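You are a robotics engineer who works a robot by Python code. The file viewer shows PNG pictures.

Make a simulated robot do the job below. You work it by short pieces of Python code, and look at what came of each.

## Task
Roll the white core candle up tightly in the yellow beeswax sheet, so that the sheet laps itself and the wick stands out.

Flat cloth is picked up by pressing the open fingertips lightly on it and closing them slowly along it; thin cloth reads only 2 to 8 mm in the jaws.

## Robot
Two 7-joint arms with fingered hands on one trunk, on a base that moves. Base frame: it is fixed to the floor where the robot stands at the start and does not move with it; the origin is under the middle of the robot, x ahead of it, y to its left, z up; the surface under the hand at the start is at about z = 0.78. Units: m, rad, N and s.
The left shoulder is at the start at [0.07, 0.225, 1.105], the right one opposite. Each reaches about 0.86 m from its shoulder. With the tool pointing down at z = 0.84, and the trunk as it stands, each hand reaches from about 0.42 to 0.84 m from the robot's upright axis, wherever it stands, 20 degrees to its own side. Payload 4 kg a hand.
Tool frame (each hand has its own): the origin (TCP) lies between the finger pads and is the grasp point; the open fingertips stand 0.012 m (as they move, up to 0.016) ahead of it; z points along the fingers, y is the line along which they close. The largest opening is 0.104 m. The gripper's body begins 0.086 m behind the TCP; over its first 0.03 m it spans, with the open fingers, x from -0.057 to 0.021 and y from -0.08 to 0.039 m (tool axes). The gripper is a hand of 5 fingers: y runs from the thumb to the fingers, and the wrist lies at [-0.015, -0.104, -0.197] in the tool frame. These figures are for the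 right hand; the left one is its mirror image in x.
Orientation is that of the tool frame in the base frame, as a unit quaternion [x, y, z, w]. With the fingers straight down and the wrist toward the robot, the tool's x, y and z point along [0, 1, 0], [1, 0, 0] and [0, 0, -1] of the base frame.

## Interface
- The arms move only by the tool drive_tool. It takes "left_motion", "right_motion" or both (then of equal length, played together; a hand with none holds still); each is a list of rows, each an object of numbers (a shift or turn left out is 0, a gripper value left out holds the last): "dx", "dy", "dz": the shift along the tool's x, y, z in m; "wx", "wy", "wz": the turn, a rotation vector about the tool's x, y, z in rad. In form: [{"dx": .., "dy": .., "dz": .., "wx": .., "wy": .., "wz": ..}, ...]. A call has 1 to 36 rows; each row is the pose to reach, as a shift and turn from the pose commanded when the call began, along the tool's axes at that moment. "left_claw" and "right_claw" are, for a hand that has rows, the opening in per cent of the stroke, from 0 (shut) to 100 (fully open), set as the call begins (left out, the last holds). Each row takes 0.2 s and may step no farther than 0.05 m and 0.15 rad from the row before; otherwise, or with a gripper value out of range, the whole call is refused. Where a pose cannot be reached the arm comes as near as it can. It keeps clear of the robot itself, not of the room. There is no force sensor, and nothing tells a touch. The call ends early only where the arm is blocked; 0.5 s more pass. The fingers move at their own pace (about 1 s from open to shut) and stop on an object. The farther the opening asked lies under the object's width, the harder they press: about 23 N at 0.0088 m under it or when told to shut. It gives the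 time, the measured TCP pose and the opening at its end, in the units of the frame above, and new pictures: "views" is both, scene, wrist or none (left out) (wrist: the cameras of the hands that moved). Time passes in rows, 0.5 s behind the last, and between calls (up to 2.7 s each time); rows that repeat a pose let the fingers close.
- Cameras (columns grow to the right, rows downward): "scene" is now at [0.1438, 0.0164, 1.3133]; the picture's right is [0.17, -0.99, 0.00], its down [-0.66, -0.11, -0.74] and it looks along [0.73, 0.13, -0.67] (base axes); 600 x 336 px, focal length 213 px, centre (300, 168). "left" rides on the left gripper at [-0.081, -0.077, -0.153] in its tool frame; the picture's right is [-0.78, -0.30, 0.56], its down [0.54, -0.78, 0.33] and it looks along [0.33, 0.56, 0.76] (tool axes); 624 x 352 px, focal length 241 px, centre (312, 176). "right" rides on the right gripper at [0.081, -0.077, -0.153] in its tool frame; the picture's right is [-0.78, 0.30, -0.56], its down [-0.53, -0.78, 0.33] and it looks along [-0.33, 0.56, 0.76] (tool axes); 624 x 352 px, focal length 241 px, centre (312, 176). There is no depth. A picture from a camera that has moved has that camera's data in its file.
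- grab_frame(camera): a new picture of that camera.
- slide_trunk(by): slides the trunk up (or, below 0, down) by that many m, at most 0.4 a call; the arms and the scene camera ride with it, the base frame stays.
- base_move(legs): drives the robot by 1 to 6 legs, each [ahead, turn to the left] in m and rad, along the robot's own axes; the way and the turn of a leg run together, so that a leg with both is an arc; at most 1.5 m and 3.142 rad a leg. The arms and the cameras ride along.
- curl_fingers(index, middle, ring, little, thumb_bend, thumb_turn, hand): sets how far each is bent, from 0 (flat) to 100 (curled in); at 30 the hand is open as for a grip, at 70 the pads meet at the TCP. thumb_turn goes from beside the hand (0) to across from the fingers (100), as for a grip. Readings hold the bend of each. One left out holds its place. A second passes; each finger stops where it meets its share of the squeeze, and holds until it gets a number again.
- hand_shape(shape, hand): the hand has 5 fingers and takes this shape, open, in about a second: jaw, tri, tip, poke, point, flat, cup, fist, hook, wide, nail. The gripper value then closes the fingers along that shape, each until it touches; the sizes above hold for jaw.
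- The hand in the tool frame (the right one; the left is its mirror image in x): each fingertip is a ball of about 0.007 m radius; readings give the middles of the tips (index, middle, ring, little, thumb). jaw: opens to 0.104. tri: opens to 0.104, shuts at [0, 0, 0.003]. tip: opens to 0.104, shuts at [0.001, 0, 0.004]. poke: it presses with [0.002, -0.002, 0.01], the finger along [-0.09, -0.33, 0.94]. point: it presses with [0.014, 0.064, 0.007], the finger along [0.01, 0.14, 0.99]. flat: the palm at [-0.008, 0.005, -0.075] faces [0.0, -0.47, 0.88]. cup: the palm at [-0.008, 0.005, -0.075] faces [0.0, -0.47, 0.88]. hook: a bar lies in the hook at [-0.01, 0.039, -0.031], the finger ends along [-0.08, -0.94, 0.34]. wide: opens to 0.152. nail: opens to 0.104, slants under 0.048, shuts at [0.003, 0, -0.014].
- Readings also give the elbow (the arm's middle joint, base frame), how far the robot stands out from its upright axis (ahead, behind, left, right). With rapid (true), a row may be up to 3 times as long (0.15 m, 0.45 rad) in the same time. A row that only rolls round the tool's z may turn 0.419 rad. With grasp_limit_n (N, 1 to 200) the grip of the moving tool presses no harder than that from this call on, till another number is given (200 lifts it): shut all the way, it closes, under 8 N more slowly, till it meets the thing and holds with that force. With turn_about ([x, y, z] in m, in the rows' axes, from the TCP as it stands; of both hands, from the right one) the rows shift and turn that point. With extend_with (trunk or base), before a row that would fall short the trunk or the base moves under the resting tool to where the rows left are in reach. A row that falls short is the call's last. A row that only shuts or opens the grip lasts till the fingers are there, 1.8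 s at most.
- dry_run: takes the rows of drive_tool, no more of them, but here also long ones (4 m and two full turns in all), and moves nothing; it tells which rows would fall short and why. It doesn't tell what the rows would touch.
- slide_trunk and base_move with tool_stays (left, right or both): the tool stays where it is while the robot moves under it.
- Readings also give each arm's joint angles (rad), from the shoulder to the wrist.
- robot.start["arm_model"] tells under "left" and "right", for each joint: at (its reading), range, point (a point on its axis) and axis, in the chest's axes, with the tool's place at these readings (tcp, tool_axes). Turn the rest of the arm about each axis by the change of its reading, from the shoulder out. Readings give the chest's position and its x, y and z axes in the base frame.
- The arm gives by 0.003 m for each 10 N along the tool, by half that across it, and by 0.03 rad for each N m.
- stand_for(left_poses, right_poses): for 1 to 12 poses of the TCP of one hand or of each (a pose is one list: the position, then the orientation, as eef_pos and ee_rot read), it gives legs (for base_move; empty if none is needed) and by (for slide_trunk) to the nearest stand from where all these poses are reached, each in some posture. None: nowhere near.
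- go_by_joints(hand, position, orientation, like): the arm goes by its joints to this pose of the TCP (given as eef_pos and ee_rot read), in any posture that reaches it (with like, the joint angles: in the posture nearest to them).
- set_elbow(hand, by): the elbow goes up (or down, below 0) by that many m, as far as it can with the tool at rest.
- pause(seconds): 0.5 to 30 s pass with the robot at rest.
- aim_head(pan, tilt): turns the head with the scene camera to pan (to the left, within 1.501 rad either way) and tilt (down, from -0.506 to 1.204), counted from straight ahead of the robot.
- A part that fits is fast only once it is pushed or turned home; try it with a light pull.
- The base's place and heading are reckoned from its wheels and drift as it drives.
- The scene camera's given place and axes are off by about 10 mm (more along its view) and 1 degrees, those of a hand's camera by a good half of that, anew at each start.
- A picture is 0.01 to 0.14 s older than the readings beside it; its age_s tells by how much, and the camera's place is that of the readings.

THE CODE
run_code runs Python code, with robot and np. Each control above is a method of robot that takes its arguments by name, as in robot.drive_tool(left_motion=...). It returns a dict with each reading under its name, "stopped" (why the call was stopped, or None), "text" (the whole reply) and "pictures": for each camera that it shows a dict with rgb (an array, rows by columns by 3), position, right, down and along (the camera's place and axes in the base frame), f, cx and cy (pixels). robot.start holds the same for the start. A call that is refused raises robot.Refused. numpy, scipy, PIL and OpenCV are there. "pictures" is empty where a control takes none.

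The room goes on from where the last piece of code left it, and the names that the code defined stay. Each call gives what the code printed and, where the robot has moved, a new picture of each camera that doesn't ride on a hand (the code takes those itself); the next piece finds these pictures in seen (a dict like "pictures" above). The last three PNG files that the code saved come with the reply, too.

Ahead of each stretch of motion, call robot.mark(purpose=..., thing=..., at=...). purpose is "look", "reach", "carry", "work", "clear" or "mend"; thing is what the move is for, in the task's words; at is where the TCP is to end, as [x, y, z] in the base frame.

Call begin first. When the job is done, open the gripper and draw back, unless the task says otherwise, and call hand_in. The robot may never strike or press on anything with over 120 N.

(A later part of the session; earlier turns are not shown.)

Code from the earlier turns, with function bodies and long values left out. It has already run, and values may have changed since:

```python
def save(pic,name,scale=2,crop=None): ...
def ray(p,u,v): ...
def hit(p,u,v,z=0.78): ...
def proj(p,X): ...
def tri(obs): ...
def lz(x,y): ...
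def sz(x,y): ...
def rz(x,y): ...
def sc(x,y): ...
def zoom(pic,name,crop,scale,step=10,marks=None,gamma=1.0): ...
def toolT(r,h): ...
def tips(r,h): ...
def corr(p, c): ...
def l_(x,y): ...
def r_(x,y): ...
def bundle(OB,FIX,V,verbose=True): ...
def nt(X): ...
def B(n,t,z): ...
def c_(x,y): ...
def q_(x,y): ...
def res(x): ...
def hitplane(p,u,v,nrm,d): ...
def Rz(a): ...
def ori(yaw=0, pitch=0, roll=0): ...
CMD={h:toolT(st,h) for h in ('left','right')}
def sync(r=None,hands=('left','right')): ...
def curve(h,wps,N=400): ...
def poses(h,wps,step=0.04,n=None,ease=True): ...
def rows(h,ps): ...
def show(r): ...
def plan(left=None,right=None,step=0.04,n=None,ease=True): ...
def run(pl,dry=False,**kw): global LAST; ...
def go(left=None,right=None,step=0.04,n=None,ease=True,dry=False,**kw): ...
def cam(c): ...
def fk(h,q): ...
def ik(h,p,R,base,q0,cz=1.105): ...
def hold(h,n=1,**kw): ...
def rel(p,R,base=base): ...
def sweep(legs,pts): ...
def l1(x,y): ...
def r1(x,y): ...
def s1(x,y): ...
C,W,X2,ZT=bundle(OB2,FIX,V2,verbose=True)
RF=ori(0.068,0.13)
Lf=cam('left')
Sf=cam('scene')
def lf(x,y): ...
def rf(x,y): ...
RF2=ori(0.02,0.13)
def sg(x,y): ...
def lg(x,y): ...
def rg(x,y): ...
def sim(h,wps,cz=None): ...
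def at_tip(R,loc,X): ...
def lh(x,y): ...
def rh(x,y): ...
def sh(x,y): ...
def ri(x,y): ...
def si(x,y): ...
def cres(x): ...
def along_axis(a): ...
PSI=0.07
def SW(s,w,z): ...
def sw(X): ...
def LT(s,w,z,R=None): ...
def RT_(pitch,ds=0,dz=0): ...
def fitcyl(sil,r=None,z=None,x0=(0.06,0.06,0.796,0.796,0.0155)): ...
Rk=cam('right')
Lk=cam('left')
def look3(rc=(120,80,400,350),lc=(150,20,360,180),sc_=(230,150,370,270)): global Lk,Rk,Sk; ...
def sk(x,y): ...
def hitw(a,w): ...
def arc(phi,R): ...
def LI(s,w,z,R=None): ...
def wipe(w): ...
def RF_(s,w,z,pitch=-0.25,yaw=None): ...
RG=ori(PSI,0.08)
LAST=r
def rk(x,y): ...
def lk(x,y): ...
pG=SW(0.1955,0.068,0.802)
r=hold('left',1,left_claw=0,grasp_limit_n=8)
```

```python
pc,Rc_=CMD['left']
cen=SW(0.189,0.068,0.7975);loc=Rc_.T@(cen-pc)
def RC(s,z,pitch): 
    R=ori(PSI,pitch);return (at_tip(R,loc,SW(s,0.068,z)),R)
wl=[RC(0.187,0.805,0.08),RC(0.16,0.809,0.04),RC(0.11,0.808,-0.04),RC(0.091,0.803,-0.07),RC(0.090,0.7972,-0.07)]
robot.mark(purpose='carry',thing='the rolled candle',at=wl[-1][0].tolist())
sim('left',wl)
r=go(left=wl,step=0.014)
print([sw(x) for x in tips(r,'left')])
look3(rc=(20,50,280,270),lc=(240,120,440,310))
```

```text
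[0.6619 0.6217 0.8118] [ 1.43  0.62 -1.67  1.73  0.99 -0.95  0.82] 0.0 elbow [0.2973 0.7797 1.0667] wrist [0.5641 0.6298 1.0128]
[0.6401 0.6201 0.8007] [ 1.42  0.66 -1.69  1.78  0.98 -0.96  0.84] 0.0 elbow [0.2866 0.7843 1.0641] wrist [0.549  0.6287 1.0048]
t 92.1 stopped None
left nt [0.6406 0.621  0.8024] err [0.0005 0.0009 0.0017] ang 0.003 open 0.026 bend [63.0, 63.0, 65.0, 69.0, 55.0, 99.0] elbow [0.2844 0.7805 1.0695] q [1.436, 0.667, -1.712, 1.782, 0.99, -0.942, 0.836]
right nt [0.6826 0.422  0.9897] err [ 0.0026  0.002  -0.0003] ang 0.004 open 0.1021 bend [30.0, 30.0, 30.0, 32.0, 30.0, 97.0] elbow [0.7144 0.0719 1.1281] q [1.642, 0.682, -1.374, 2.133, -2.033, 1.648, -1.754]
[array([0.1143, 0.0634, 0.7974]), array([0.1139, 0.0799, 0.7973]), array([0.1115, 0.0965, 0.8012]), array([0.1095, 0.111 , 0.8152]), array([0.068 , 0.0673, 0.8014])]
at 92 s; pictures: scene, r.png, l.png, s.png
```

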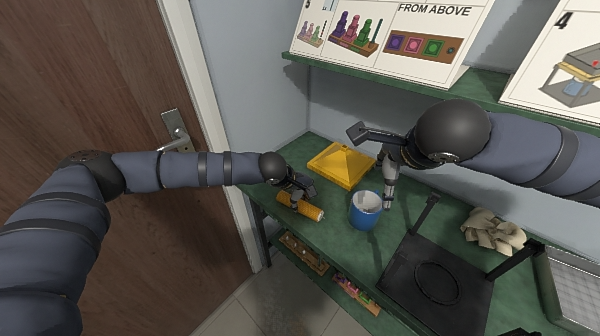

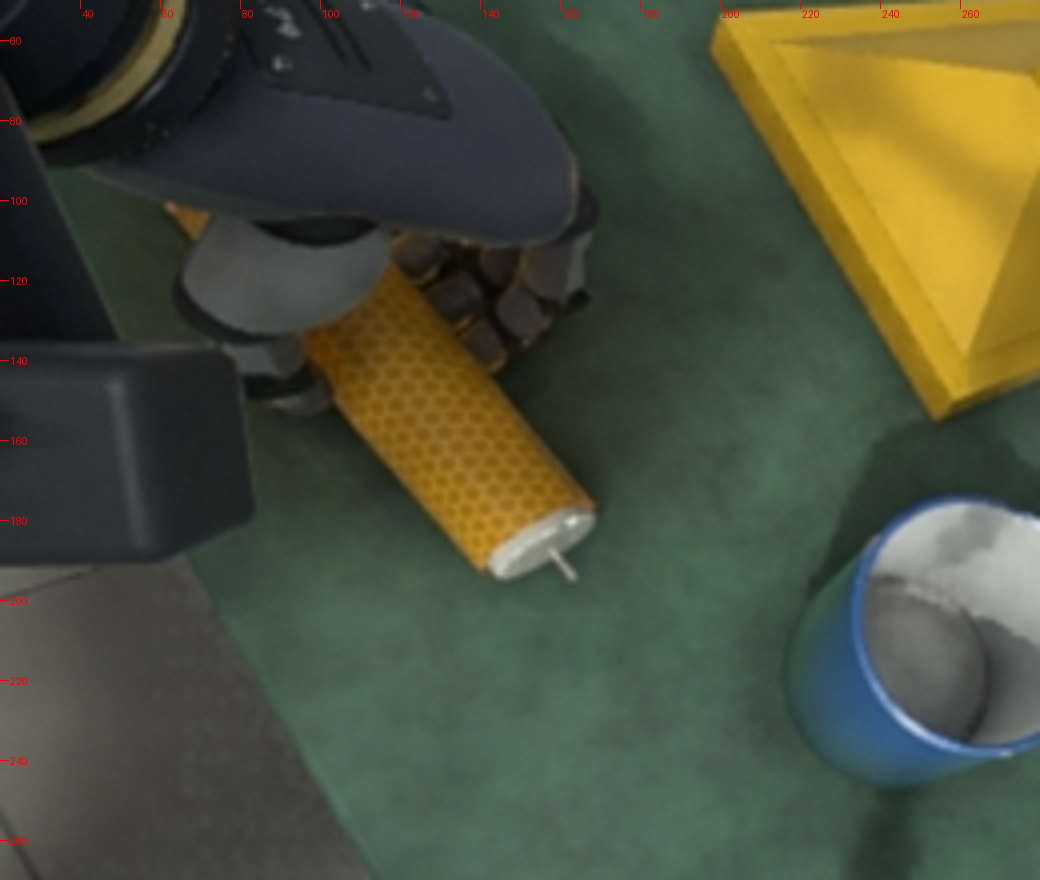

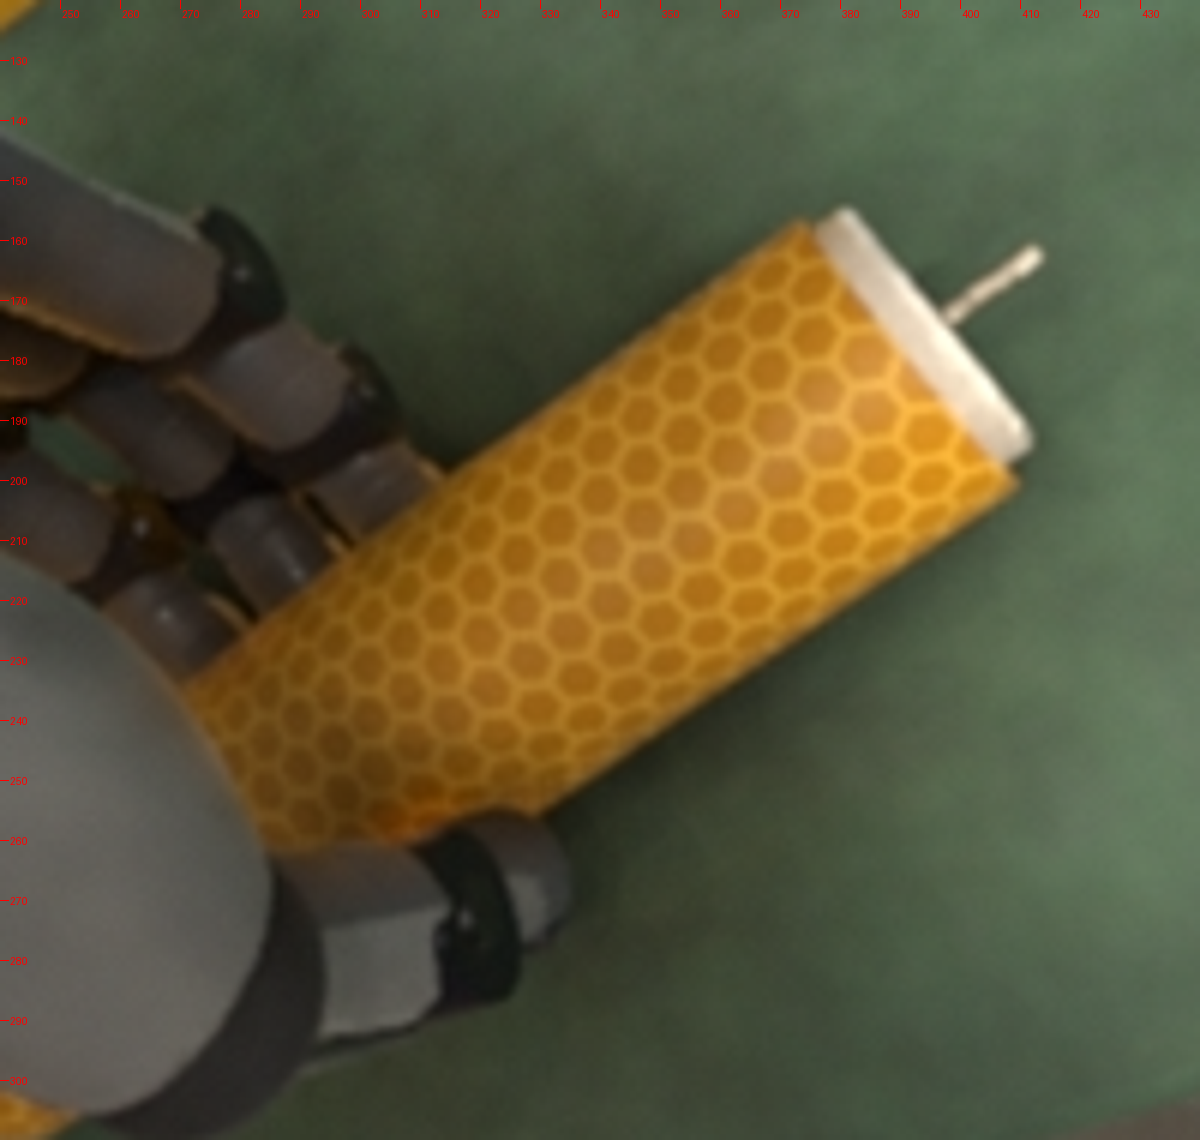

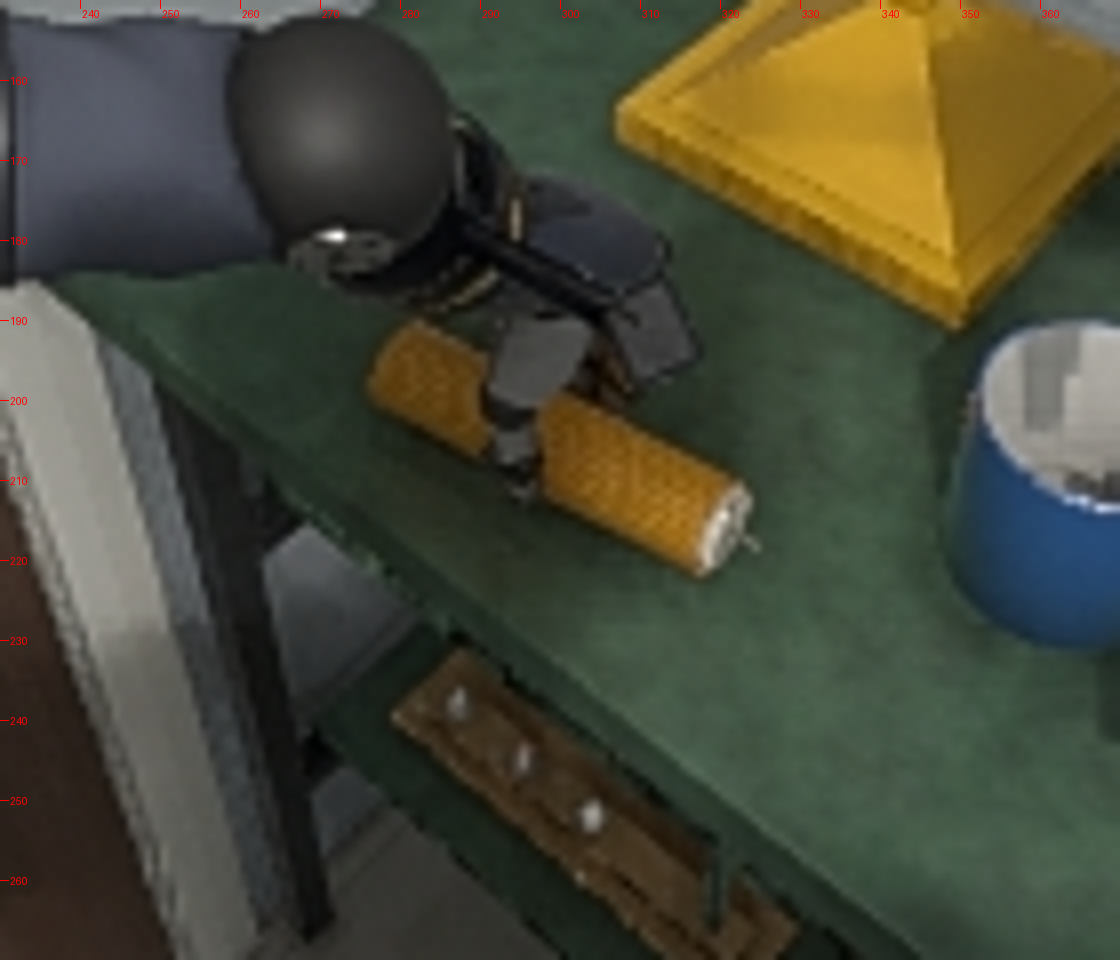

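```python
robot.mark(purpose='clear',thing='the rolled candle',at=SW(0.10,0.068,0.88).tolist())
r=hold('left',1,left_claw=58)
look3(rc=(20,50,280,270),lc=(240,120,440,310))
for k,o in {'tip':[(W['S0'],83,120),(Sf,138,160)],'pivot':[(W['S0'],105,107),(Sf,180,143)]}.items():
    X,e=tri(o);print(k,nt(X),e)
```

```text
t 93.1 stopped None
left nt [0.6394 0.6205 0.7985] err [-0.0007  0.0003 -0.0022] ang 0.003 open 0.0596 bend [47.0, 47.0, 47.0, 47.0, 48.0, 100.0] elbow [0.2844 0.7805 1.0695] q [1.435, 0.667, -1.714, 1.778, 0.991, -0.941, 0.836]
right nt [0.6824 0.422  0.9898] err [ 0.0024  0.002  -0.0002] ang 0.004 open 0.1021 bend [30.0, 30.0, 30.0, 32.0, 30.0, 97.0] elbow [0.7144 0.0719 1.1281] q [1.642, 0.682, -1.374, 2.133, -2.033, 1.648, -1.754]
tip [0.3555 0.8715 1.0144] [array([1. , 0.3]), array([-1.1, -0.3])]
pivot [0.4402 0.8784 1.016 ] [array([7.2, 0.6]), array([-7.7, -0.9])]
at 93 s; pictures: scene, r.png, l.png, s.png
```

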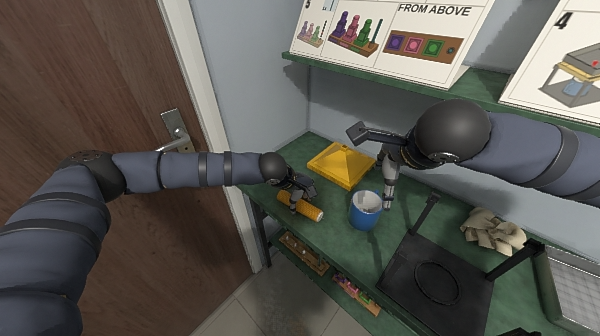

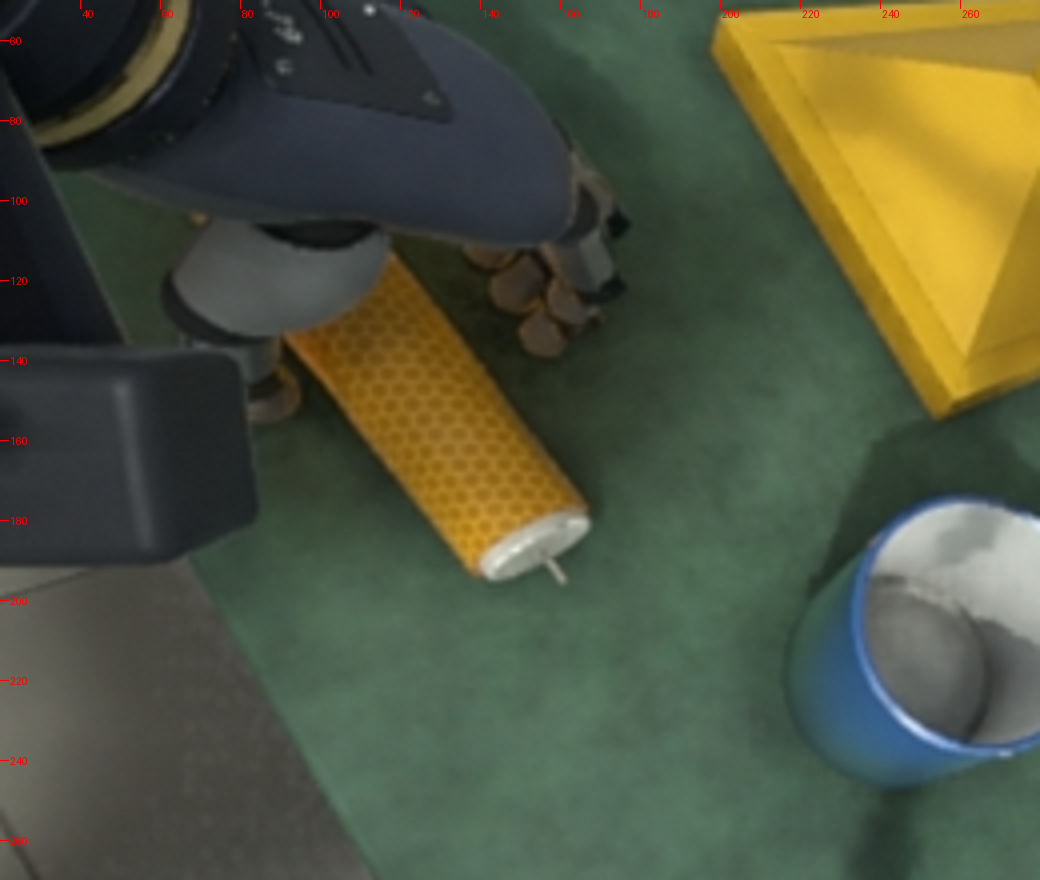

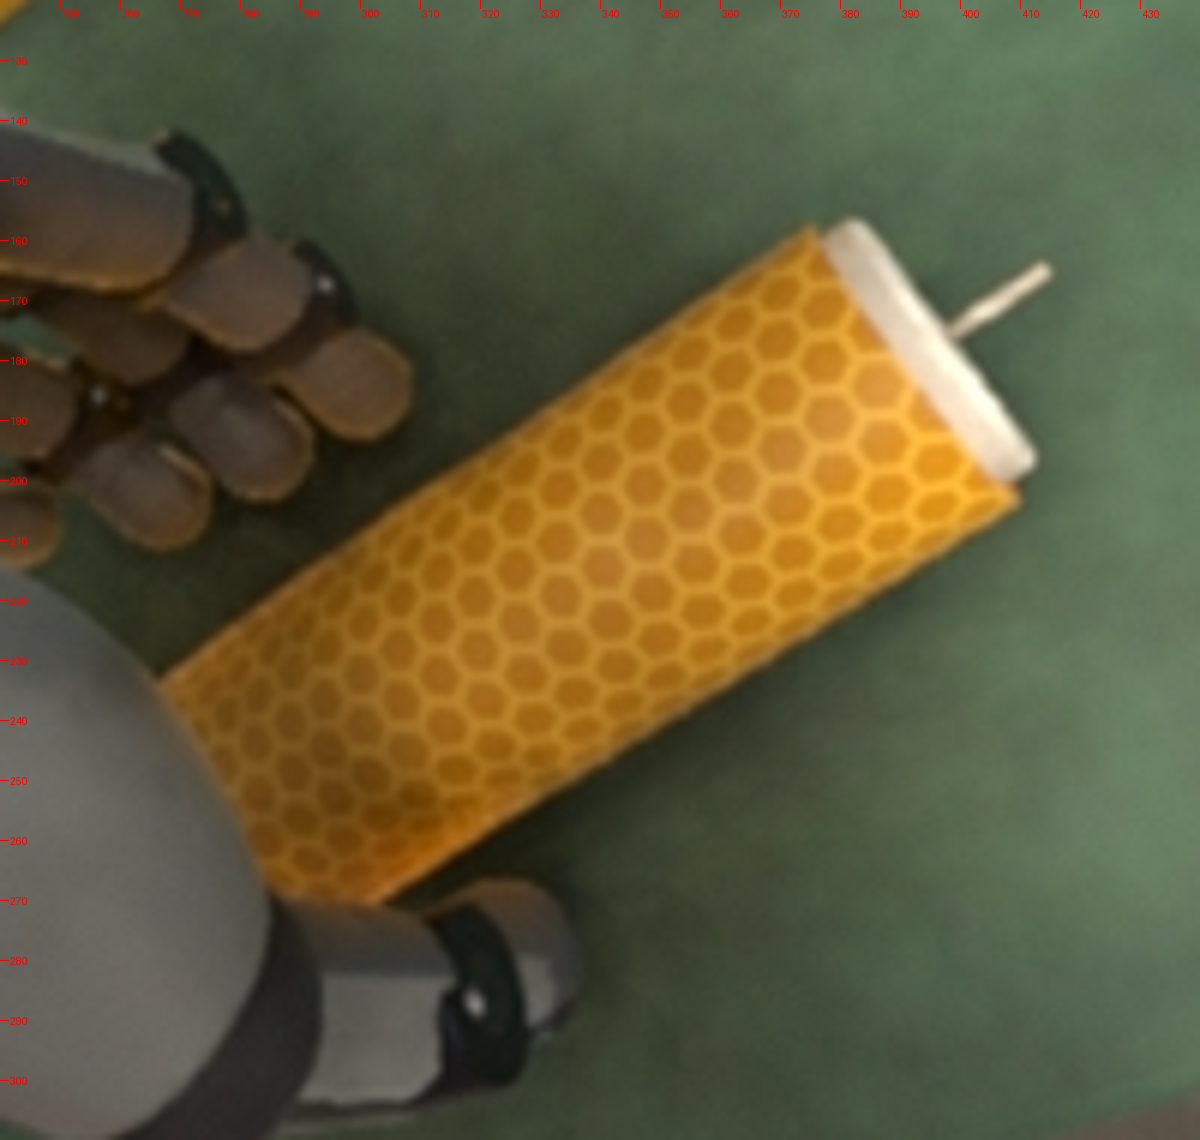

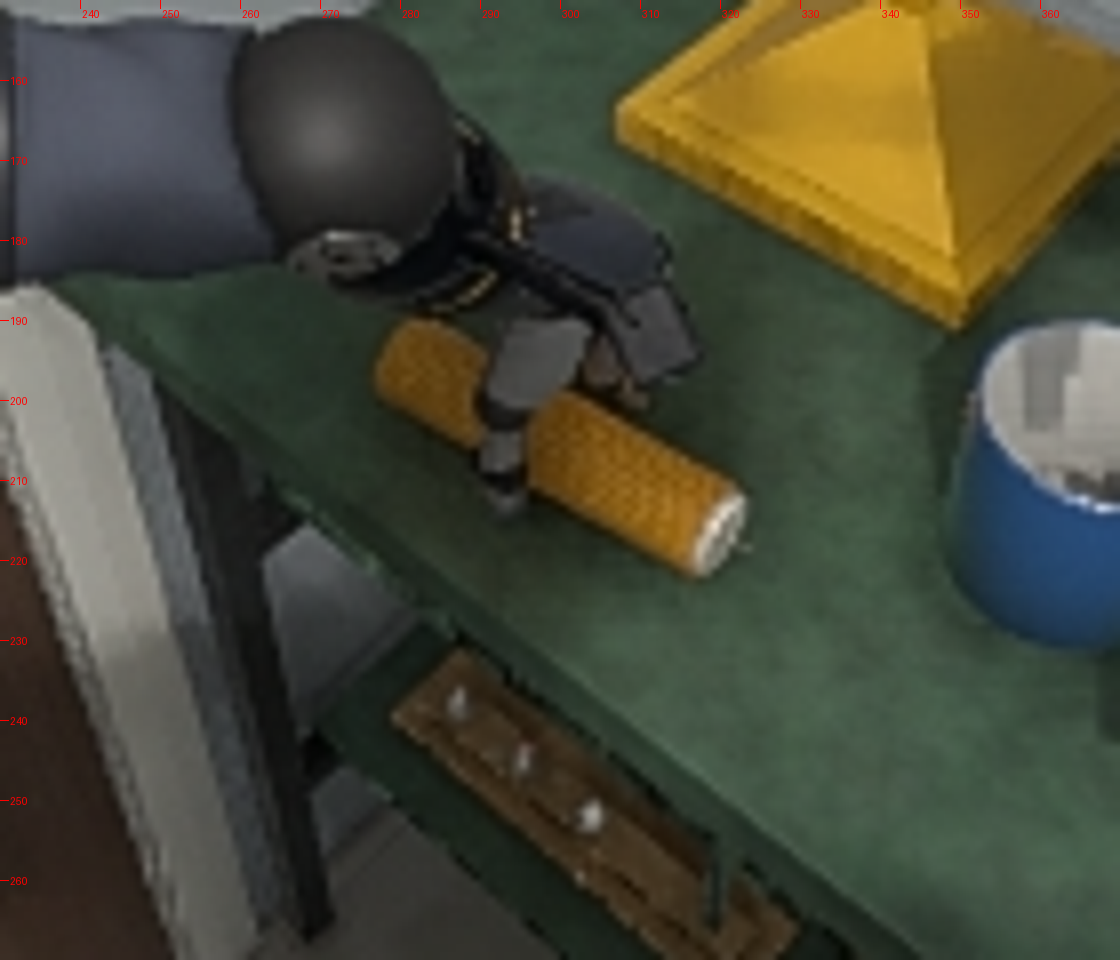

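```python
robot.mark(purpose='reach',thing='yellow funnel, to put it back',at=B(0.895,0.634,0.872).tolist())
wl=[(SW(0.097,0.068,0.845),ori(PSI,-0.05)),(B(0.74,0.628,0.905),ori(0.05,0.08)),(B(0.85,0.633,0.91),RF2),(B(0.891,0.634,0.903),RF2)]
r=go(left=wl,step=0.035)
look3(rc=(20,20,340,250),lc=(240,140,440,320))
X=B(0.896,0.636,0.872)
zoom(Lk,'l.png',(240,140,440,320),6,marks=[proj(Lk,X)]+[proj(Lk,x) for x in tips(r,'left')])
```

```text
t 96.0 stopped None
left nt [0.8918 0.6348 0.9034] err [0.0008 0.0008 0.0004] ang 0.003 open 0.0599 bend [47.0, 47.0, 47.0, 47.0, 47.0, 100.0] elbow [0.4527 0.6176 1.0877] q [1.508, -0.056, -1.445, 0.468, 1.436, -0.798, -0.012]
right nt [0.6821 0.4211 0.9906] err [0.0021 0.0011 0.0006] ang 0.003 open 0.1021 bend [30.0, 30.0, 30.0, 32.0, 30.0, 97.0] elbow [0.7135 0.0693 1.1322] q [1.646, 0.681, -1.372, 2.131, -2.03, 1.649, -1.756]
at 96 s; pictures: scene, r.png, s.png, l.png
```

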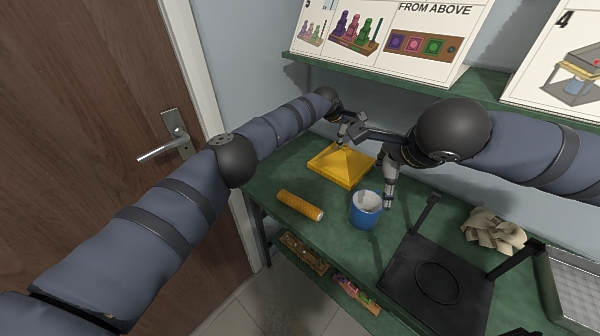

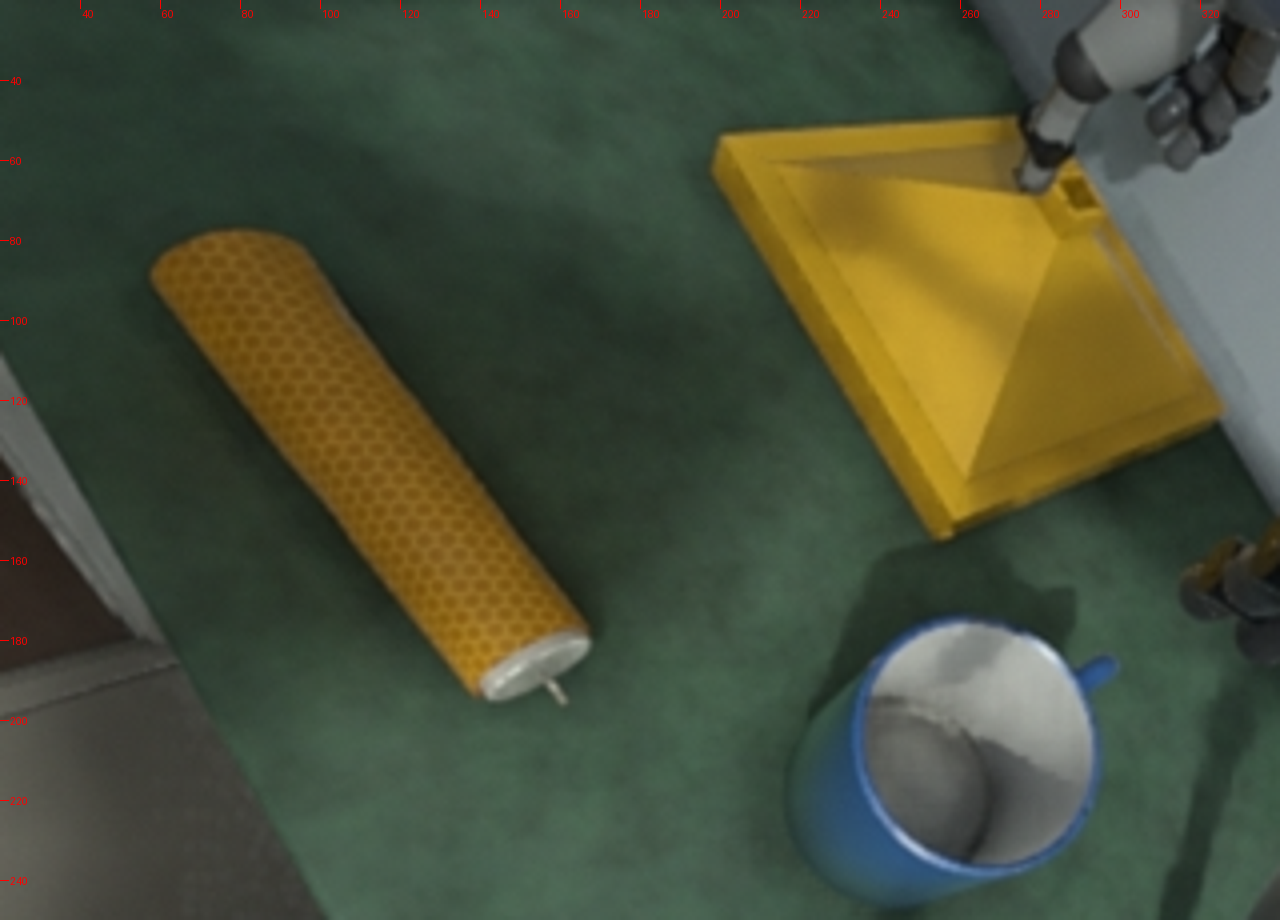

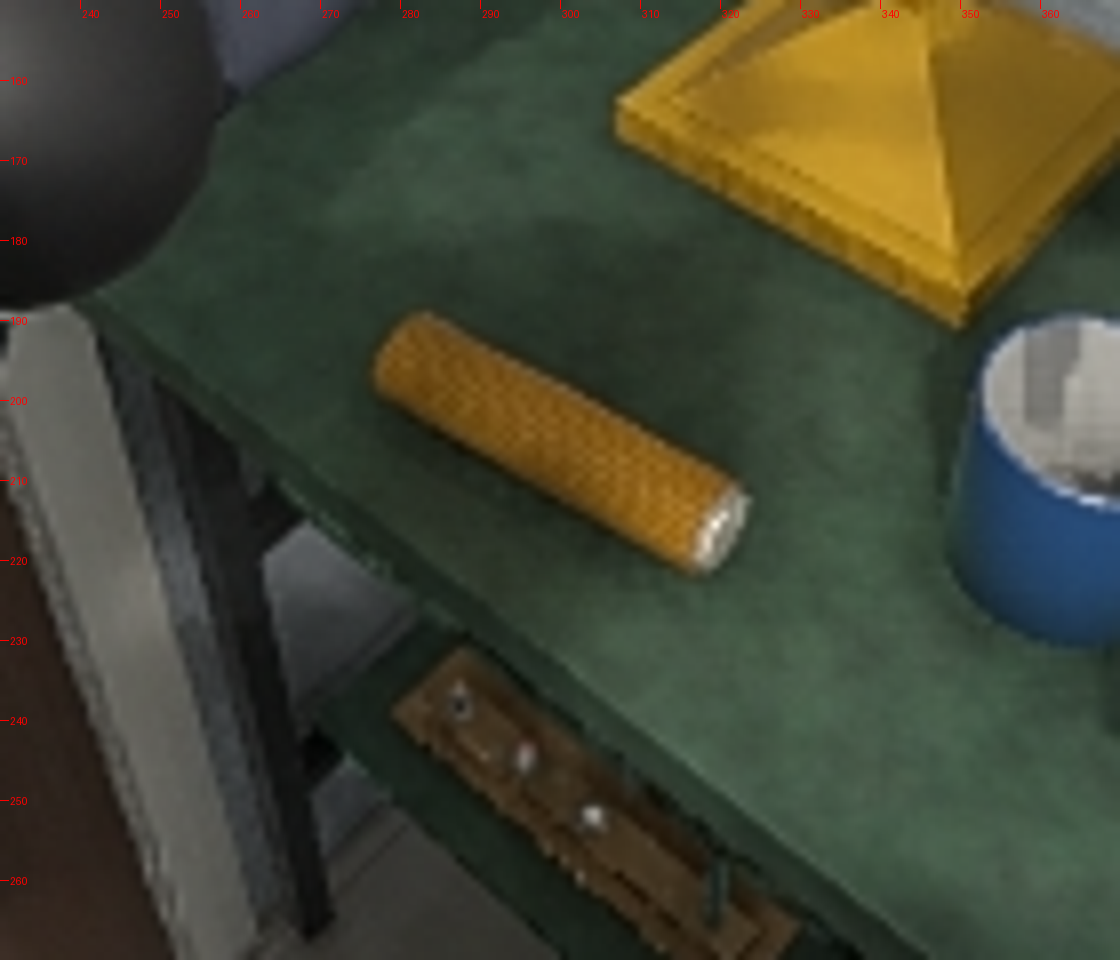

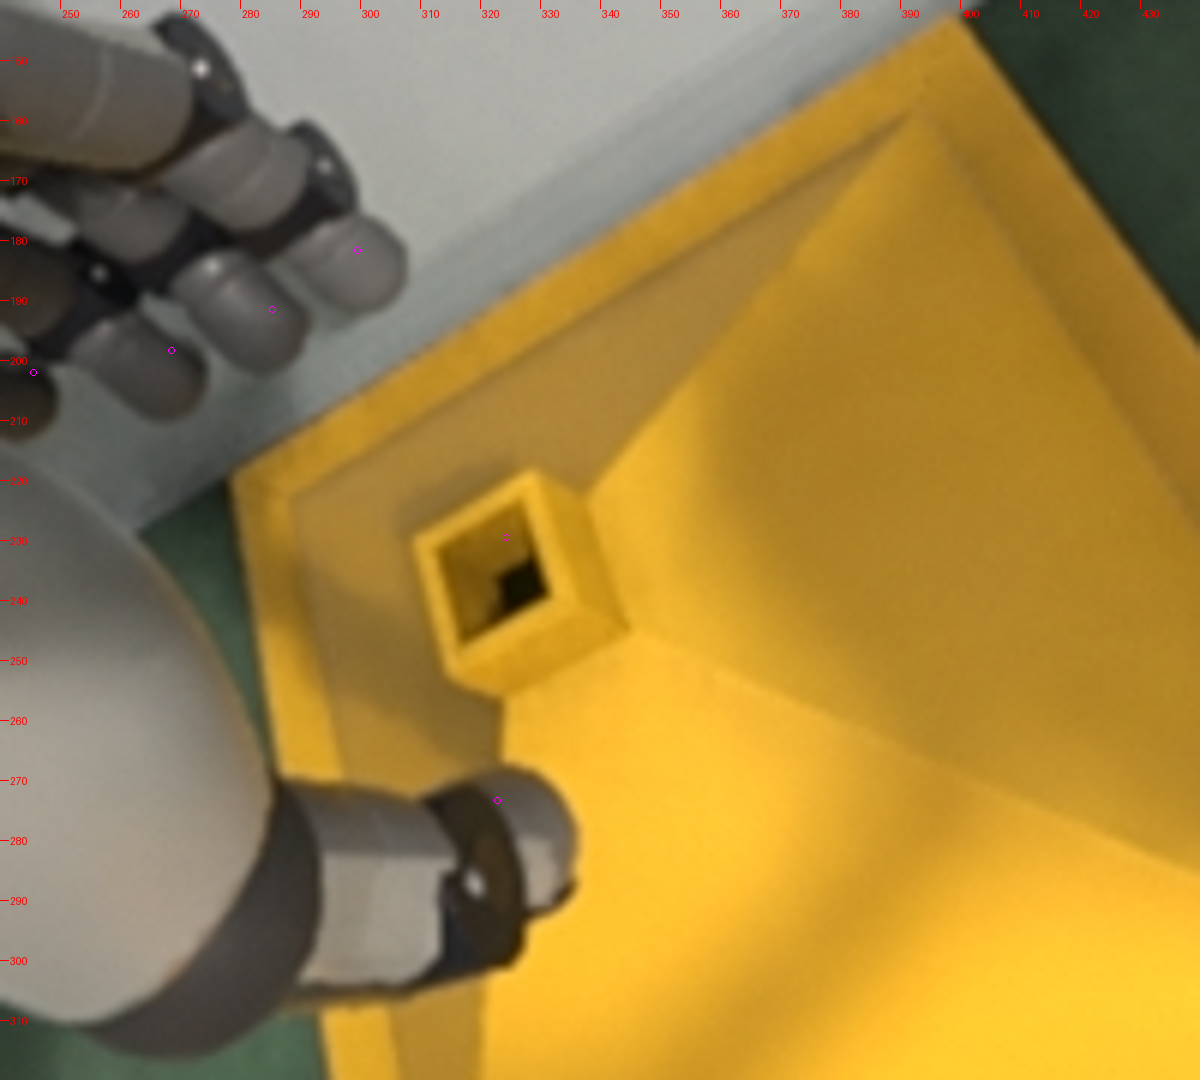

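```python
Xs=hit(Lk,240+490/6,140+572/6,0.873);X0=hit(Lf,240+485/6,140+545/6,0.874);print(nt(Xs),nt(X0))
d=nt(Xs-X0)
pS=B(0.7772+d[0]-0.0005,0.6315+d[1]-0.0005,0.8715)
print(nt(pS))
r=go(left=[(pS,RF2)],step=0.012,left_claw=45)
r=hold('left',1,left_claw=0,grasp_limit_n=14)
Lk=cam('left');zoom(Lk,'l.png',(240,140,440,320),6)
```

```text
[0.8919 0.6396 0.873 ] [0.7767 0.6356 0.874 ]
[0.8919 0.635  0.8715]
t 97.2 stopped None
left nt [0.8934 0.6339 0.8705] err [ 0.0015 -0.0011 -0.001 ] ang 0.002 open 0.0464 bend [52.0, 52.0, 52.0, 52.0, 52.0, 100.0] elbow [0.4568 0.6074 1.0698] q [1.456, -0.084, -1.431, 0.41, 1.428, -0.75, -0.054]
right nt [0.6825 0.4207 0.9905] err [0.0025 0.0007 0.0005] ang 0.004 open 0.1021 bend [30.0, 30.0, 30.0, 32.0, 30.0, 97.0] elbow [0.7159 0.0709 1.1317] q [1.646, 0.681, -1.372, 2.133, -2.03, 1.649, -1.756]
t 99.0 stopped None
left nt [0.8932 0.6336 0.8703] err [ 0.0013 -0.0014 -0.0012] ang 0.003 open 0.0176 bend [64.0, 63.0, 68.0, 68.0, 62.0, 100.0] elbow [0.4568 0.6074 1.0698] q [1.456, -0.084, -1.431, 0.41, 1.428, -0.75, -0.054]
right nt [0.6825 0.4207 0.9905] err [0.0025 0.0007 0.0005] ang 0.004 open 0.1021 bend [30.0, 30.0, 30.0, 32.0, 30.0, 97.0] elbow [0.7159 0.0709 1.1317] q [1.646, 0.681, -1.372, 2.131, -2.03, 1.649, -1.756]
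at 99 s; pictures: scene, l.png
```

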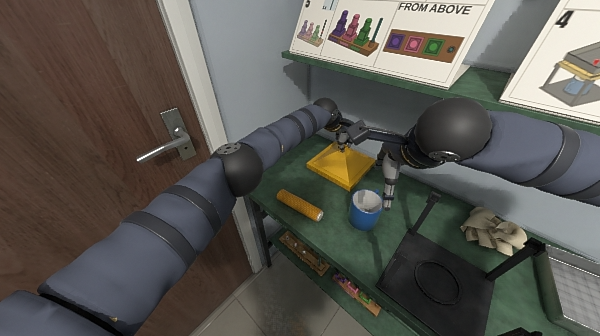

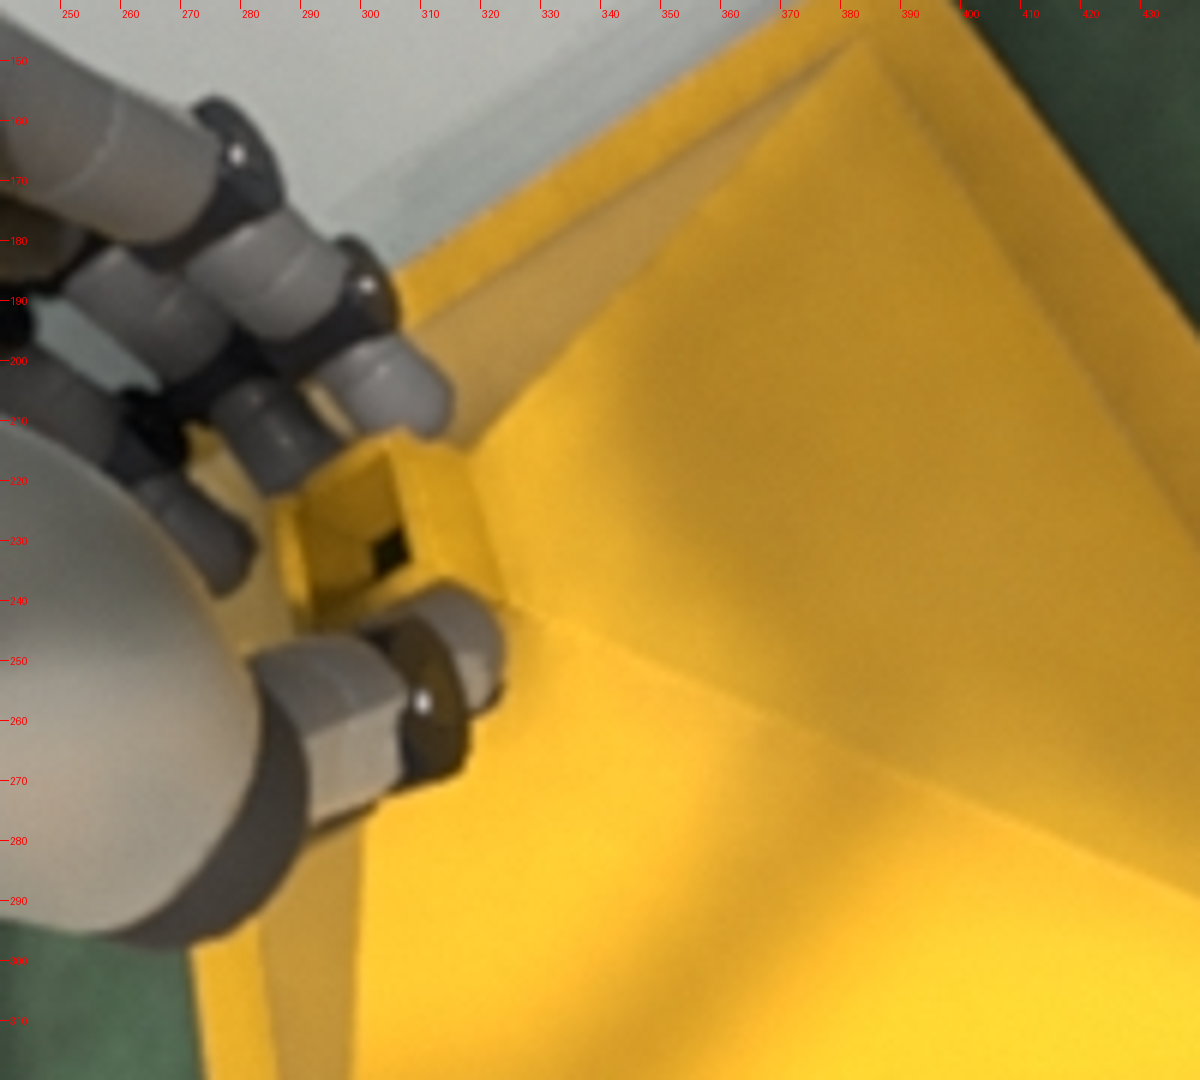

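```python
pD=B(0.779,0.632,0.8712)
robot.mark(purpose='carry',thing='yellow funnel, back to its place',at=pD.tolist())
r=go(left=[(B(0.888,0.635,0.884),RF2),(B(0.84,0.633,0.887),ori(0.045,0.13)),(B(0.785,0.632,0.882),RF),(pD,RF)],step=0.018)
look3(rc=(20,20,340,250),lc=(240,140,440,320))
```

```text
t 101.2 stopped None
left nt [0.7808 0.6294 0.8721] err [ 0.0018 -0.0026  0.0009] ang 0.003 open 0.0173 bend [64.0, 64.0, 69.0, 69.0, 62.0, 100.0] elbow [0.3589 0.7409 1.082 ] q [1.504, 0.414, -1.628, 1.358, 1.077, -0.808, 0.672]
right nt [0.6826 0.421  0.9904] err [0.0026 0.001  0.0004] ang 0.004 open 0.1021 bend [30.0, 30.0, 30.0, 32.0, 30.0, 97.0] elbow [0.7159 0.0709 1.1317] q [1.644, 0.682, -1.372, 2.133, -2.032, 1.648, -1.756]
at 101 s; pictures: scene, r.png, l.png, s.png
```

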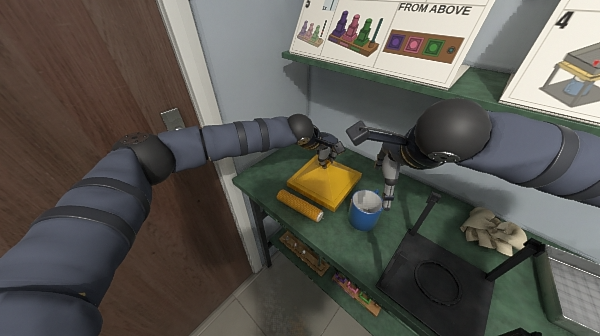

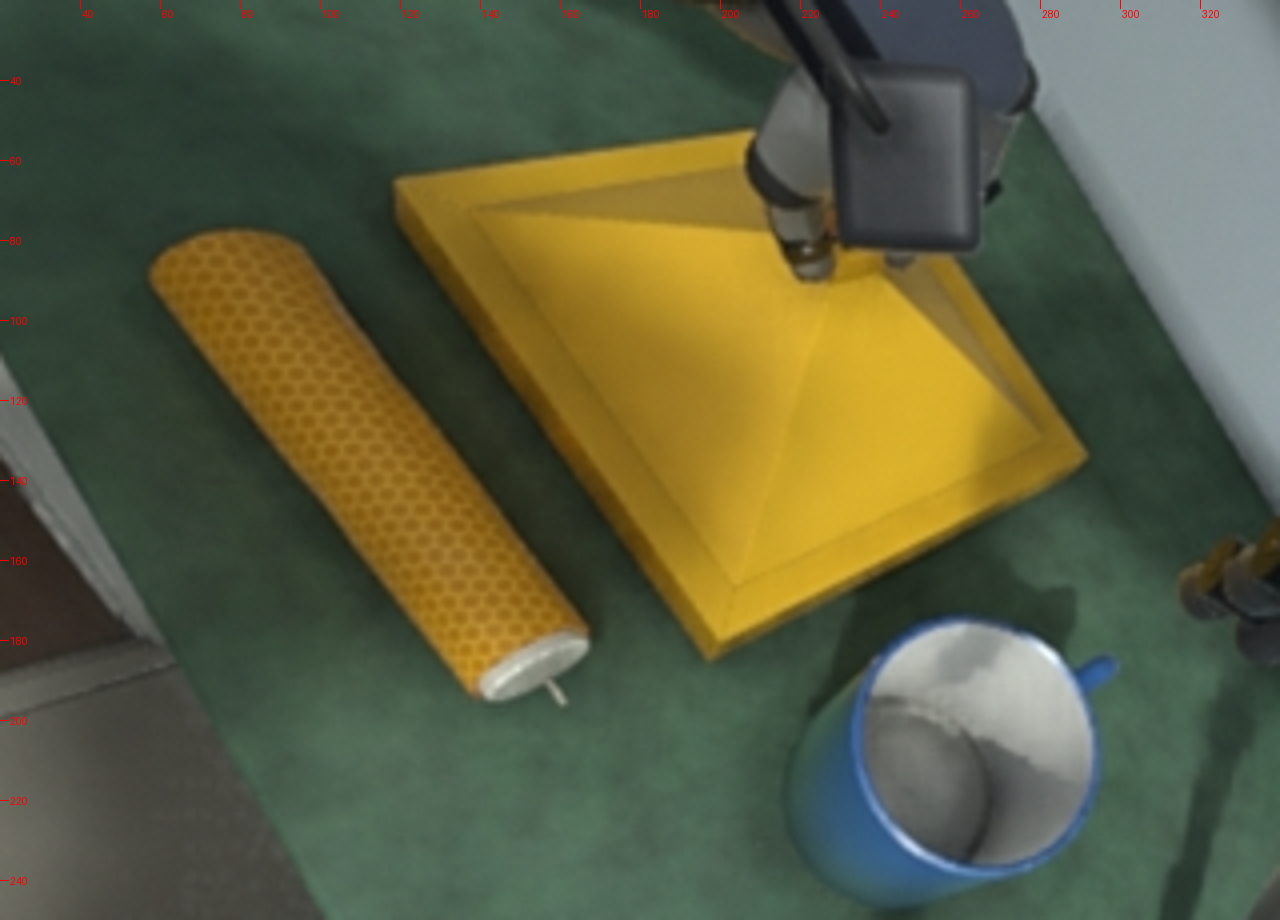

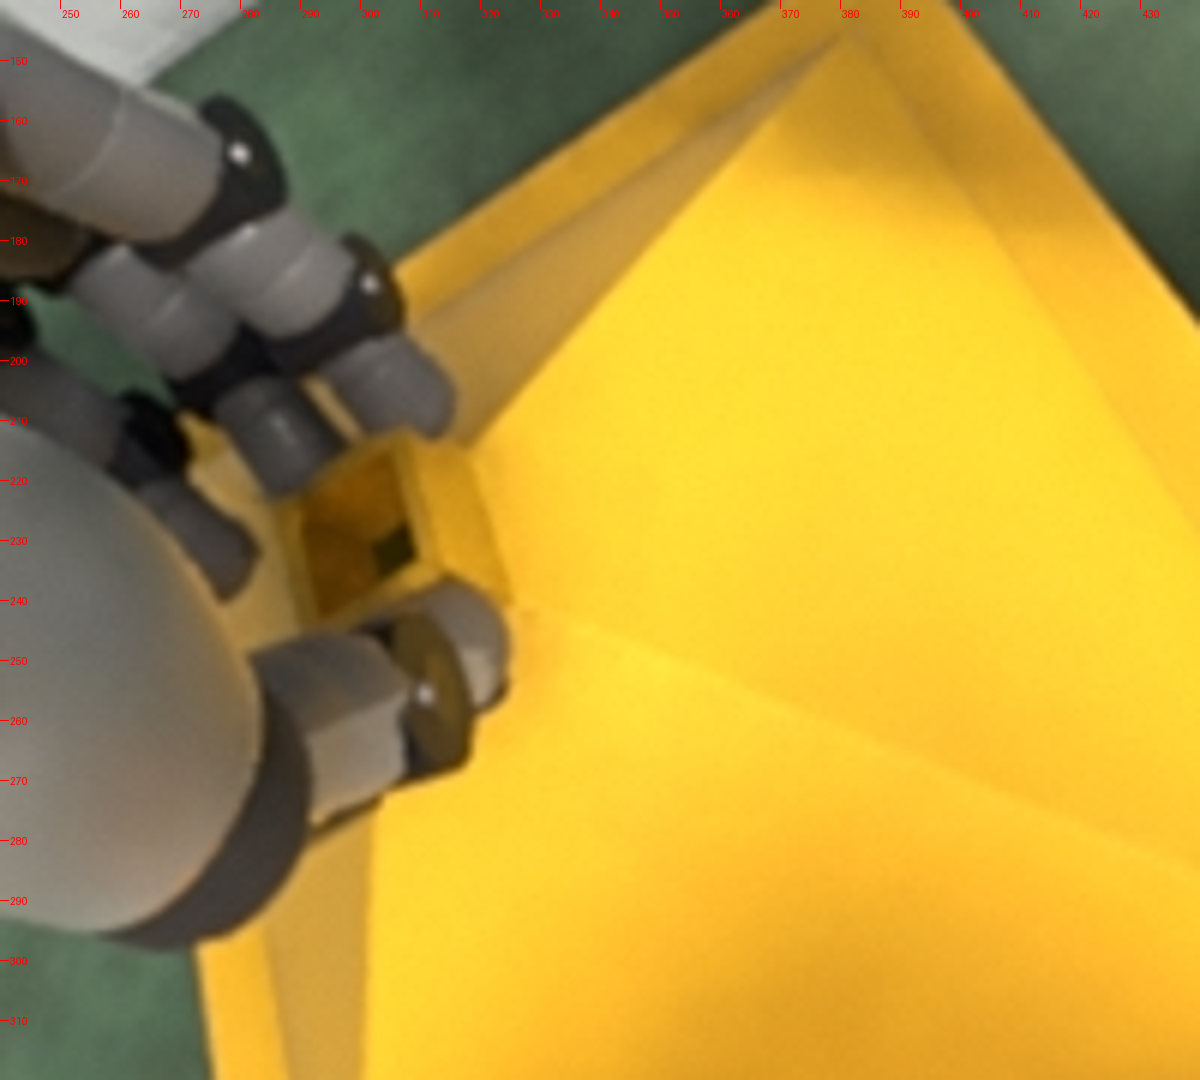

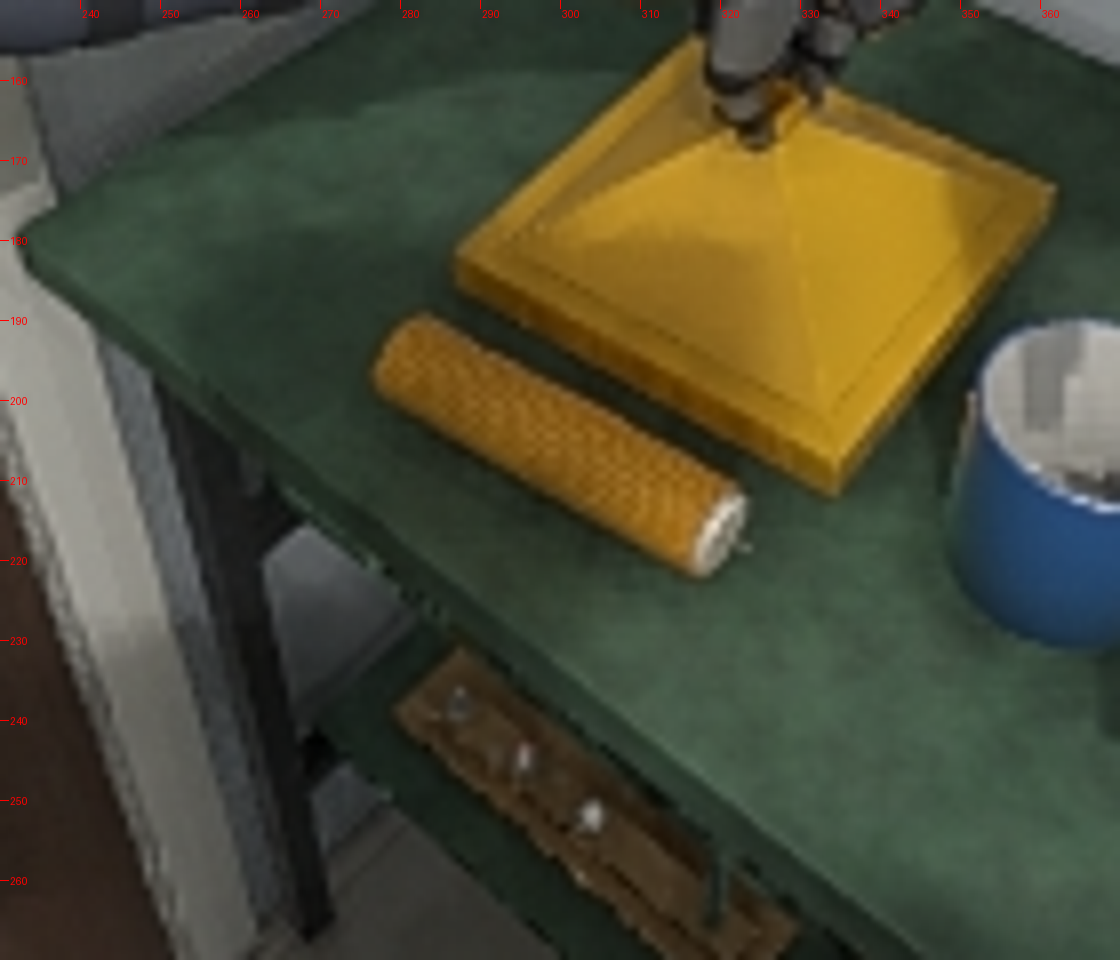

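```python
pE=B(0.53,0.575,0.93)
robot.mark(purpose='clear',thing='yellow funnel and the rolled candle',at=pE.tolist())
r=hold('left',1,left_claw=50)
r=go(left=[(B(0.772,0.632,0.91),RF),(B(0.67,0.61,0.94),ori(0.03,0.2)),(pE,ori(0,0.3))],step=0.04,left_claw=100)
Lk=cam('left');Rk=cam('right');Sk=cam('scene')
zoom(Lk,'l.png',(0,0,624,352),2,step=50)
zoom(Rk,'r.png',(40,60,200,220),7,step=10)
zoom(Sk,'s.png',(220,110,600,336),3,step=50)
```

```text
t 102.7 stopped None
left nt [0.7803 0.629  0.8722] err [ 0.0013 -0.003   0.001 ] ang 0.003 open 0.0519 bend [50.0, 50.0, 50.0, 50.0, 51.0, 100.0] elbow [0.3589 0.7402 1.0838] q [1.504, 0.412, -1.628, 1.356, 1.08, -0.808, 0.668]
right nt [0.6825 0.4208 0.9904] err [0.0025 0.0008 0.0004] ang 0.004 open 0.1021 bend [30.0, 30.0, 30.0, 32.0, 30.0, 97.0] elbow [0.7159 0.0709 1.1317] q [1.644, 0.682, -1.372, 2.133, -2.032, 1.648, -1.756]
t 105.2 stopped None
left nt [0.5291 0.5725 0.9288] err [-0.0009 -0.0025 -0.0012] ang 0.002 open 0.0951 bend [31.0, 30.0, 30.0, 31.0, 35.0, 97.0] elbow [0.1548 0.8113 1.0945] q [1.503, 1.075, -1.588, 2.491, 0.665, -1.009, 1.131]
right nt [0.6823 0.4208 0.9906] err [0.0023 0.0008 0.0006] ang 0.004 open 0.1021 bend [30.0, 30.0, 30.0, 32.0, 30.0, 97.0] elbow [0.7159 0.0709 1.1317] q [1.642, 0.682, -1.374, 2.133, -2.033, 1.648, -1.756]
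at 106 s; pictures: scene, l.png, r.png, s.png
```

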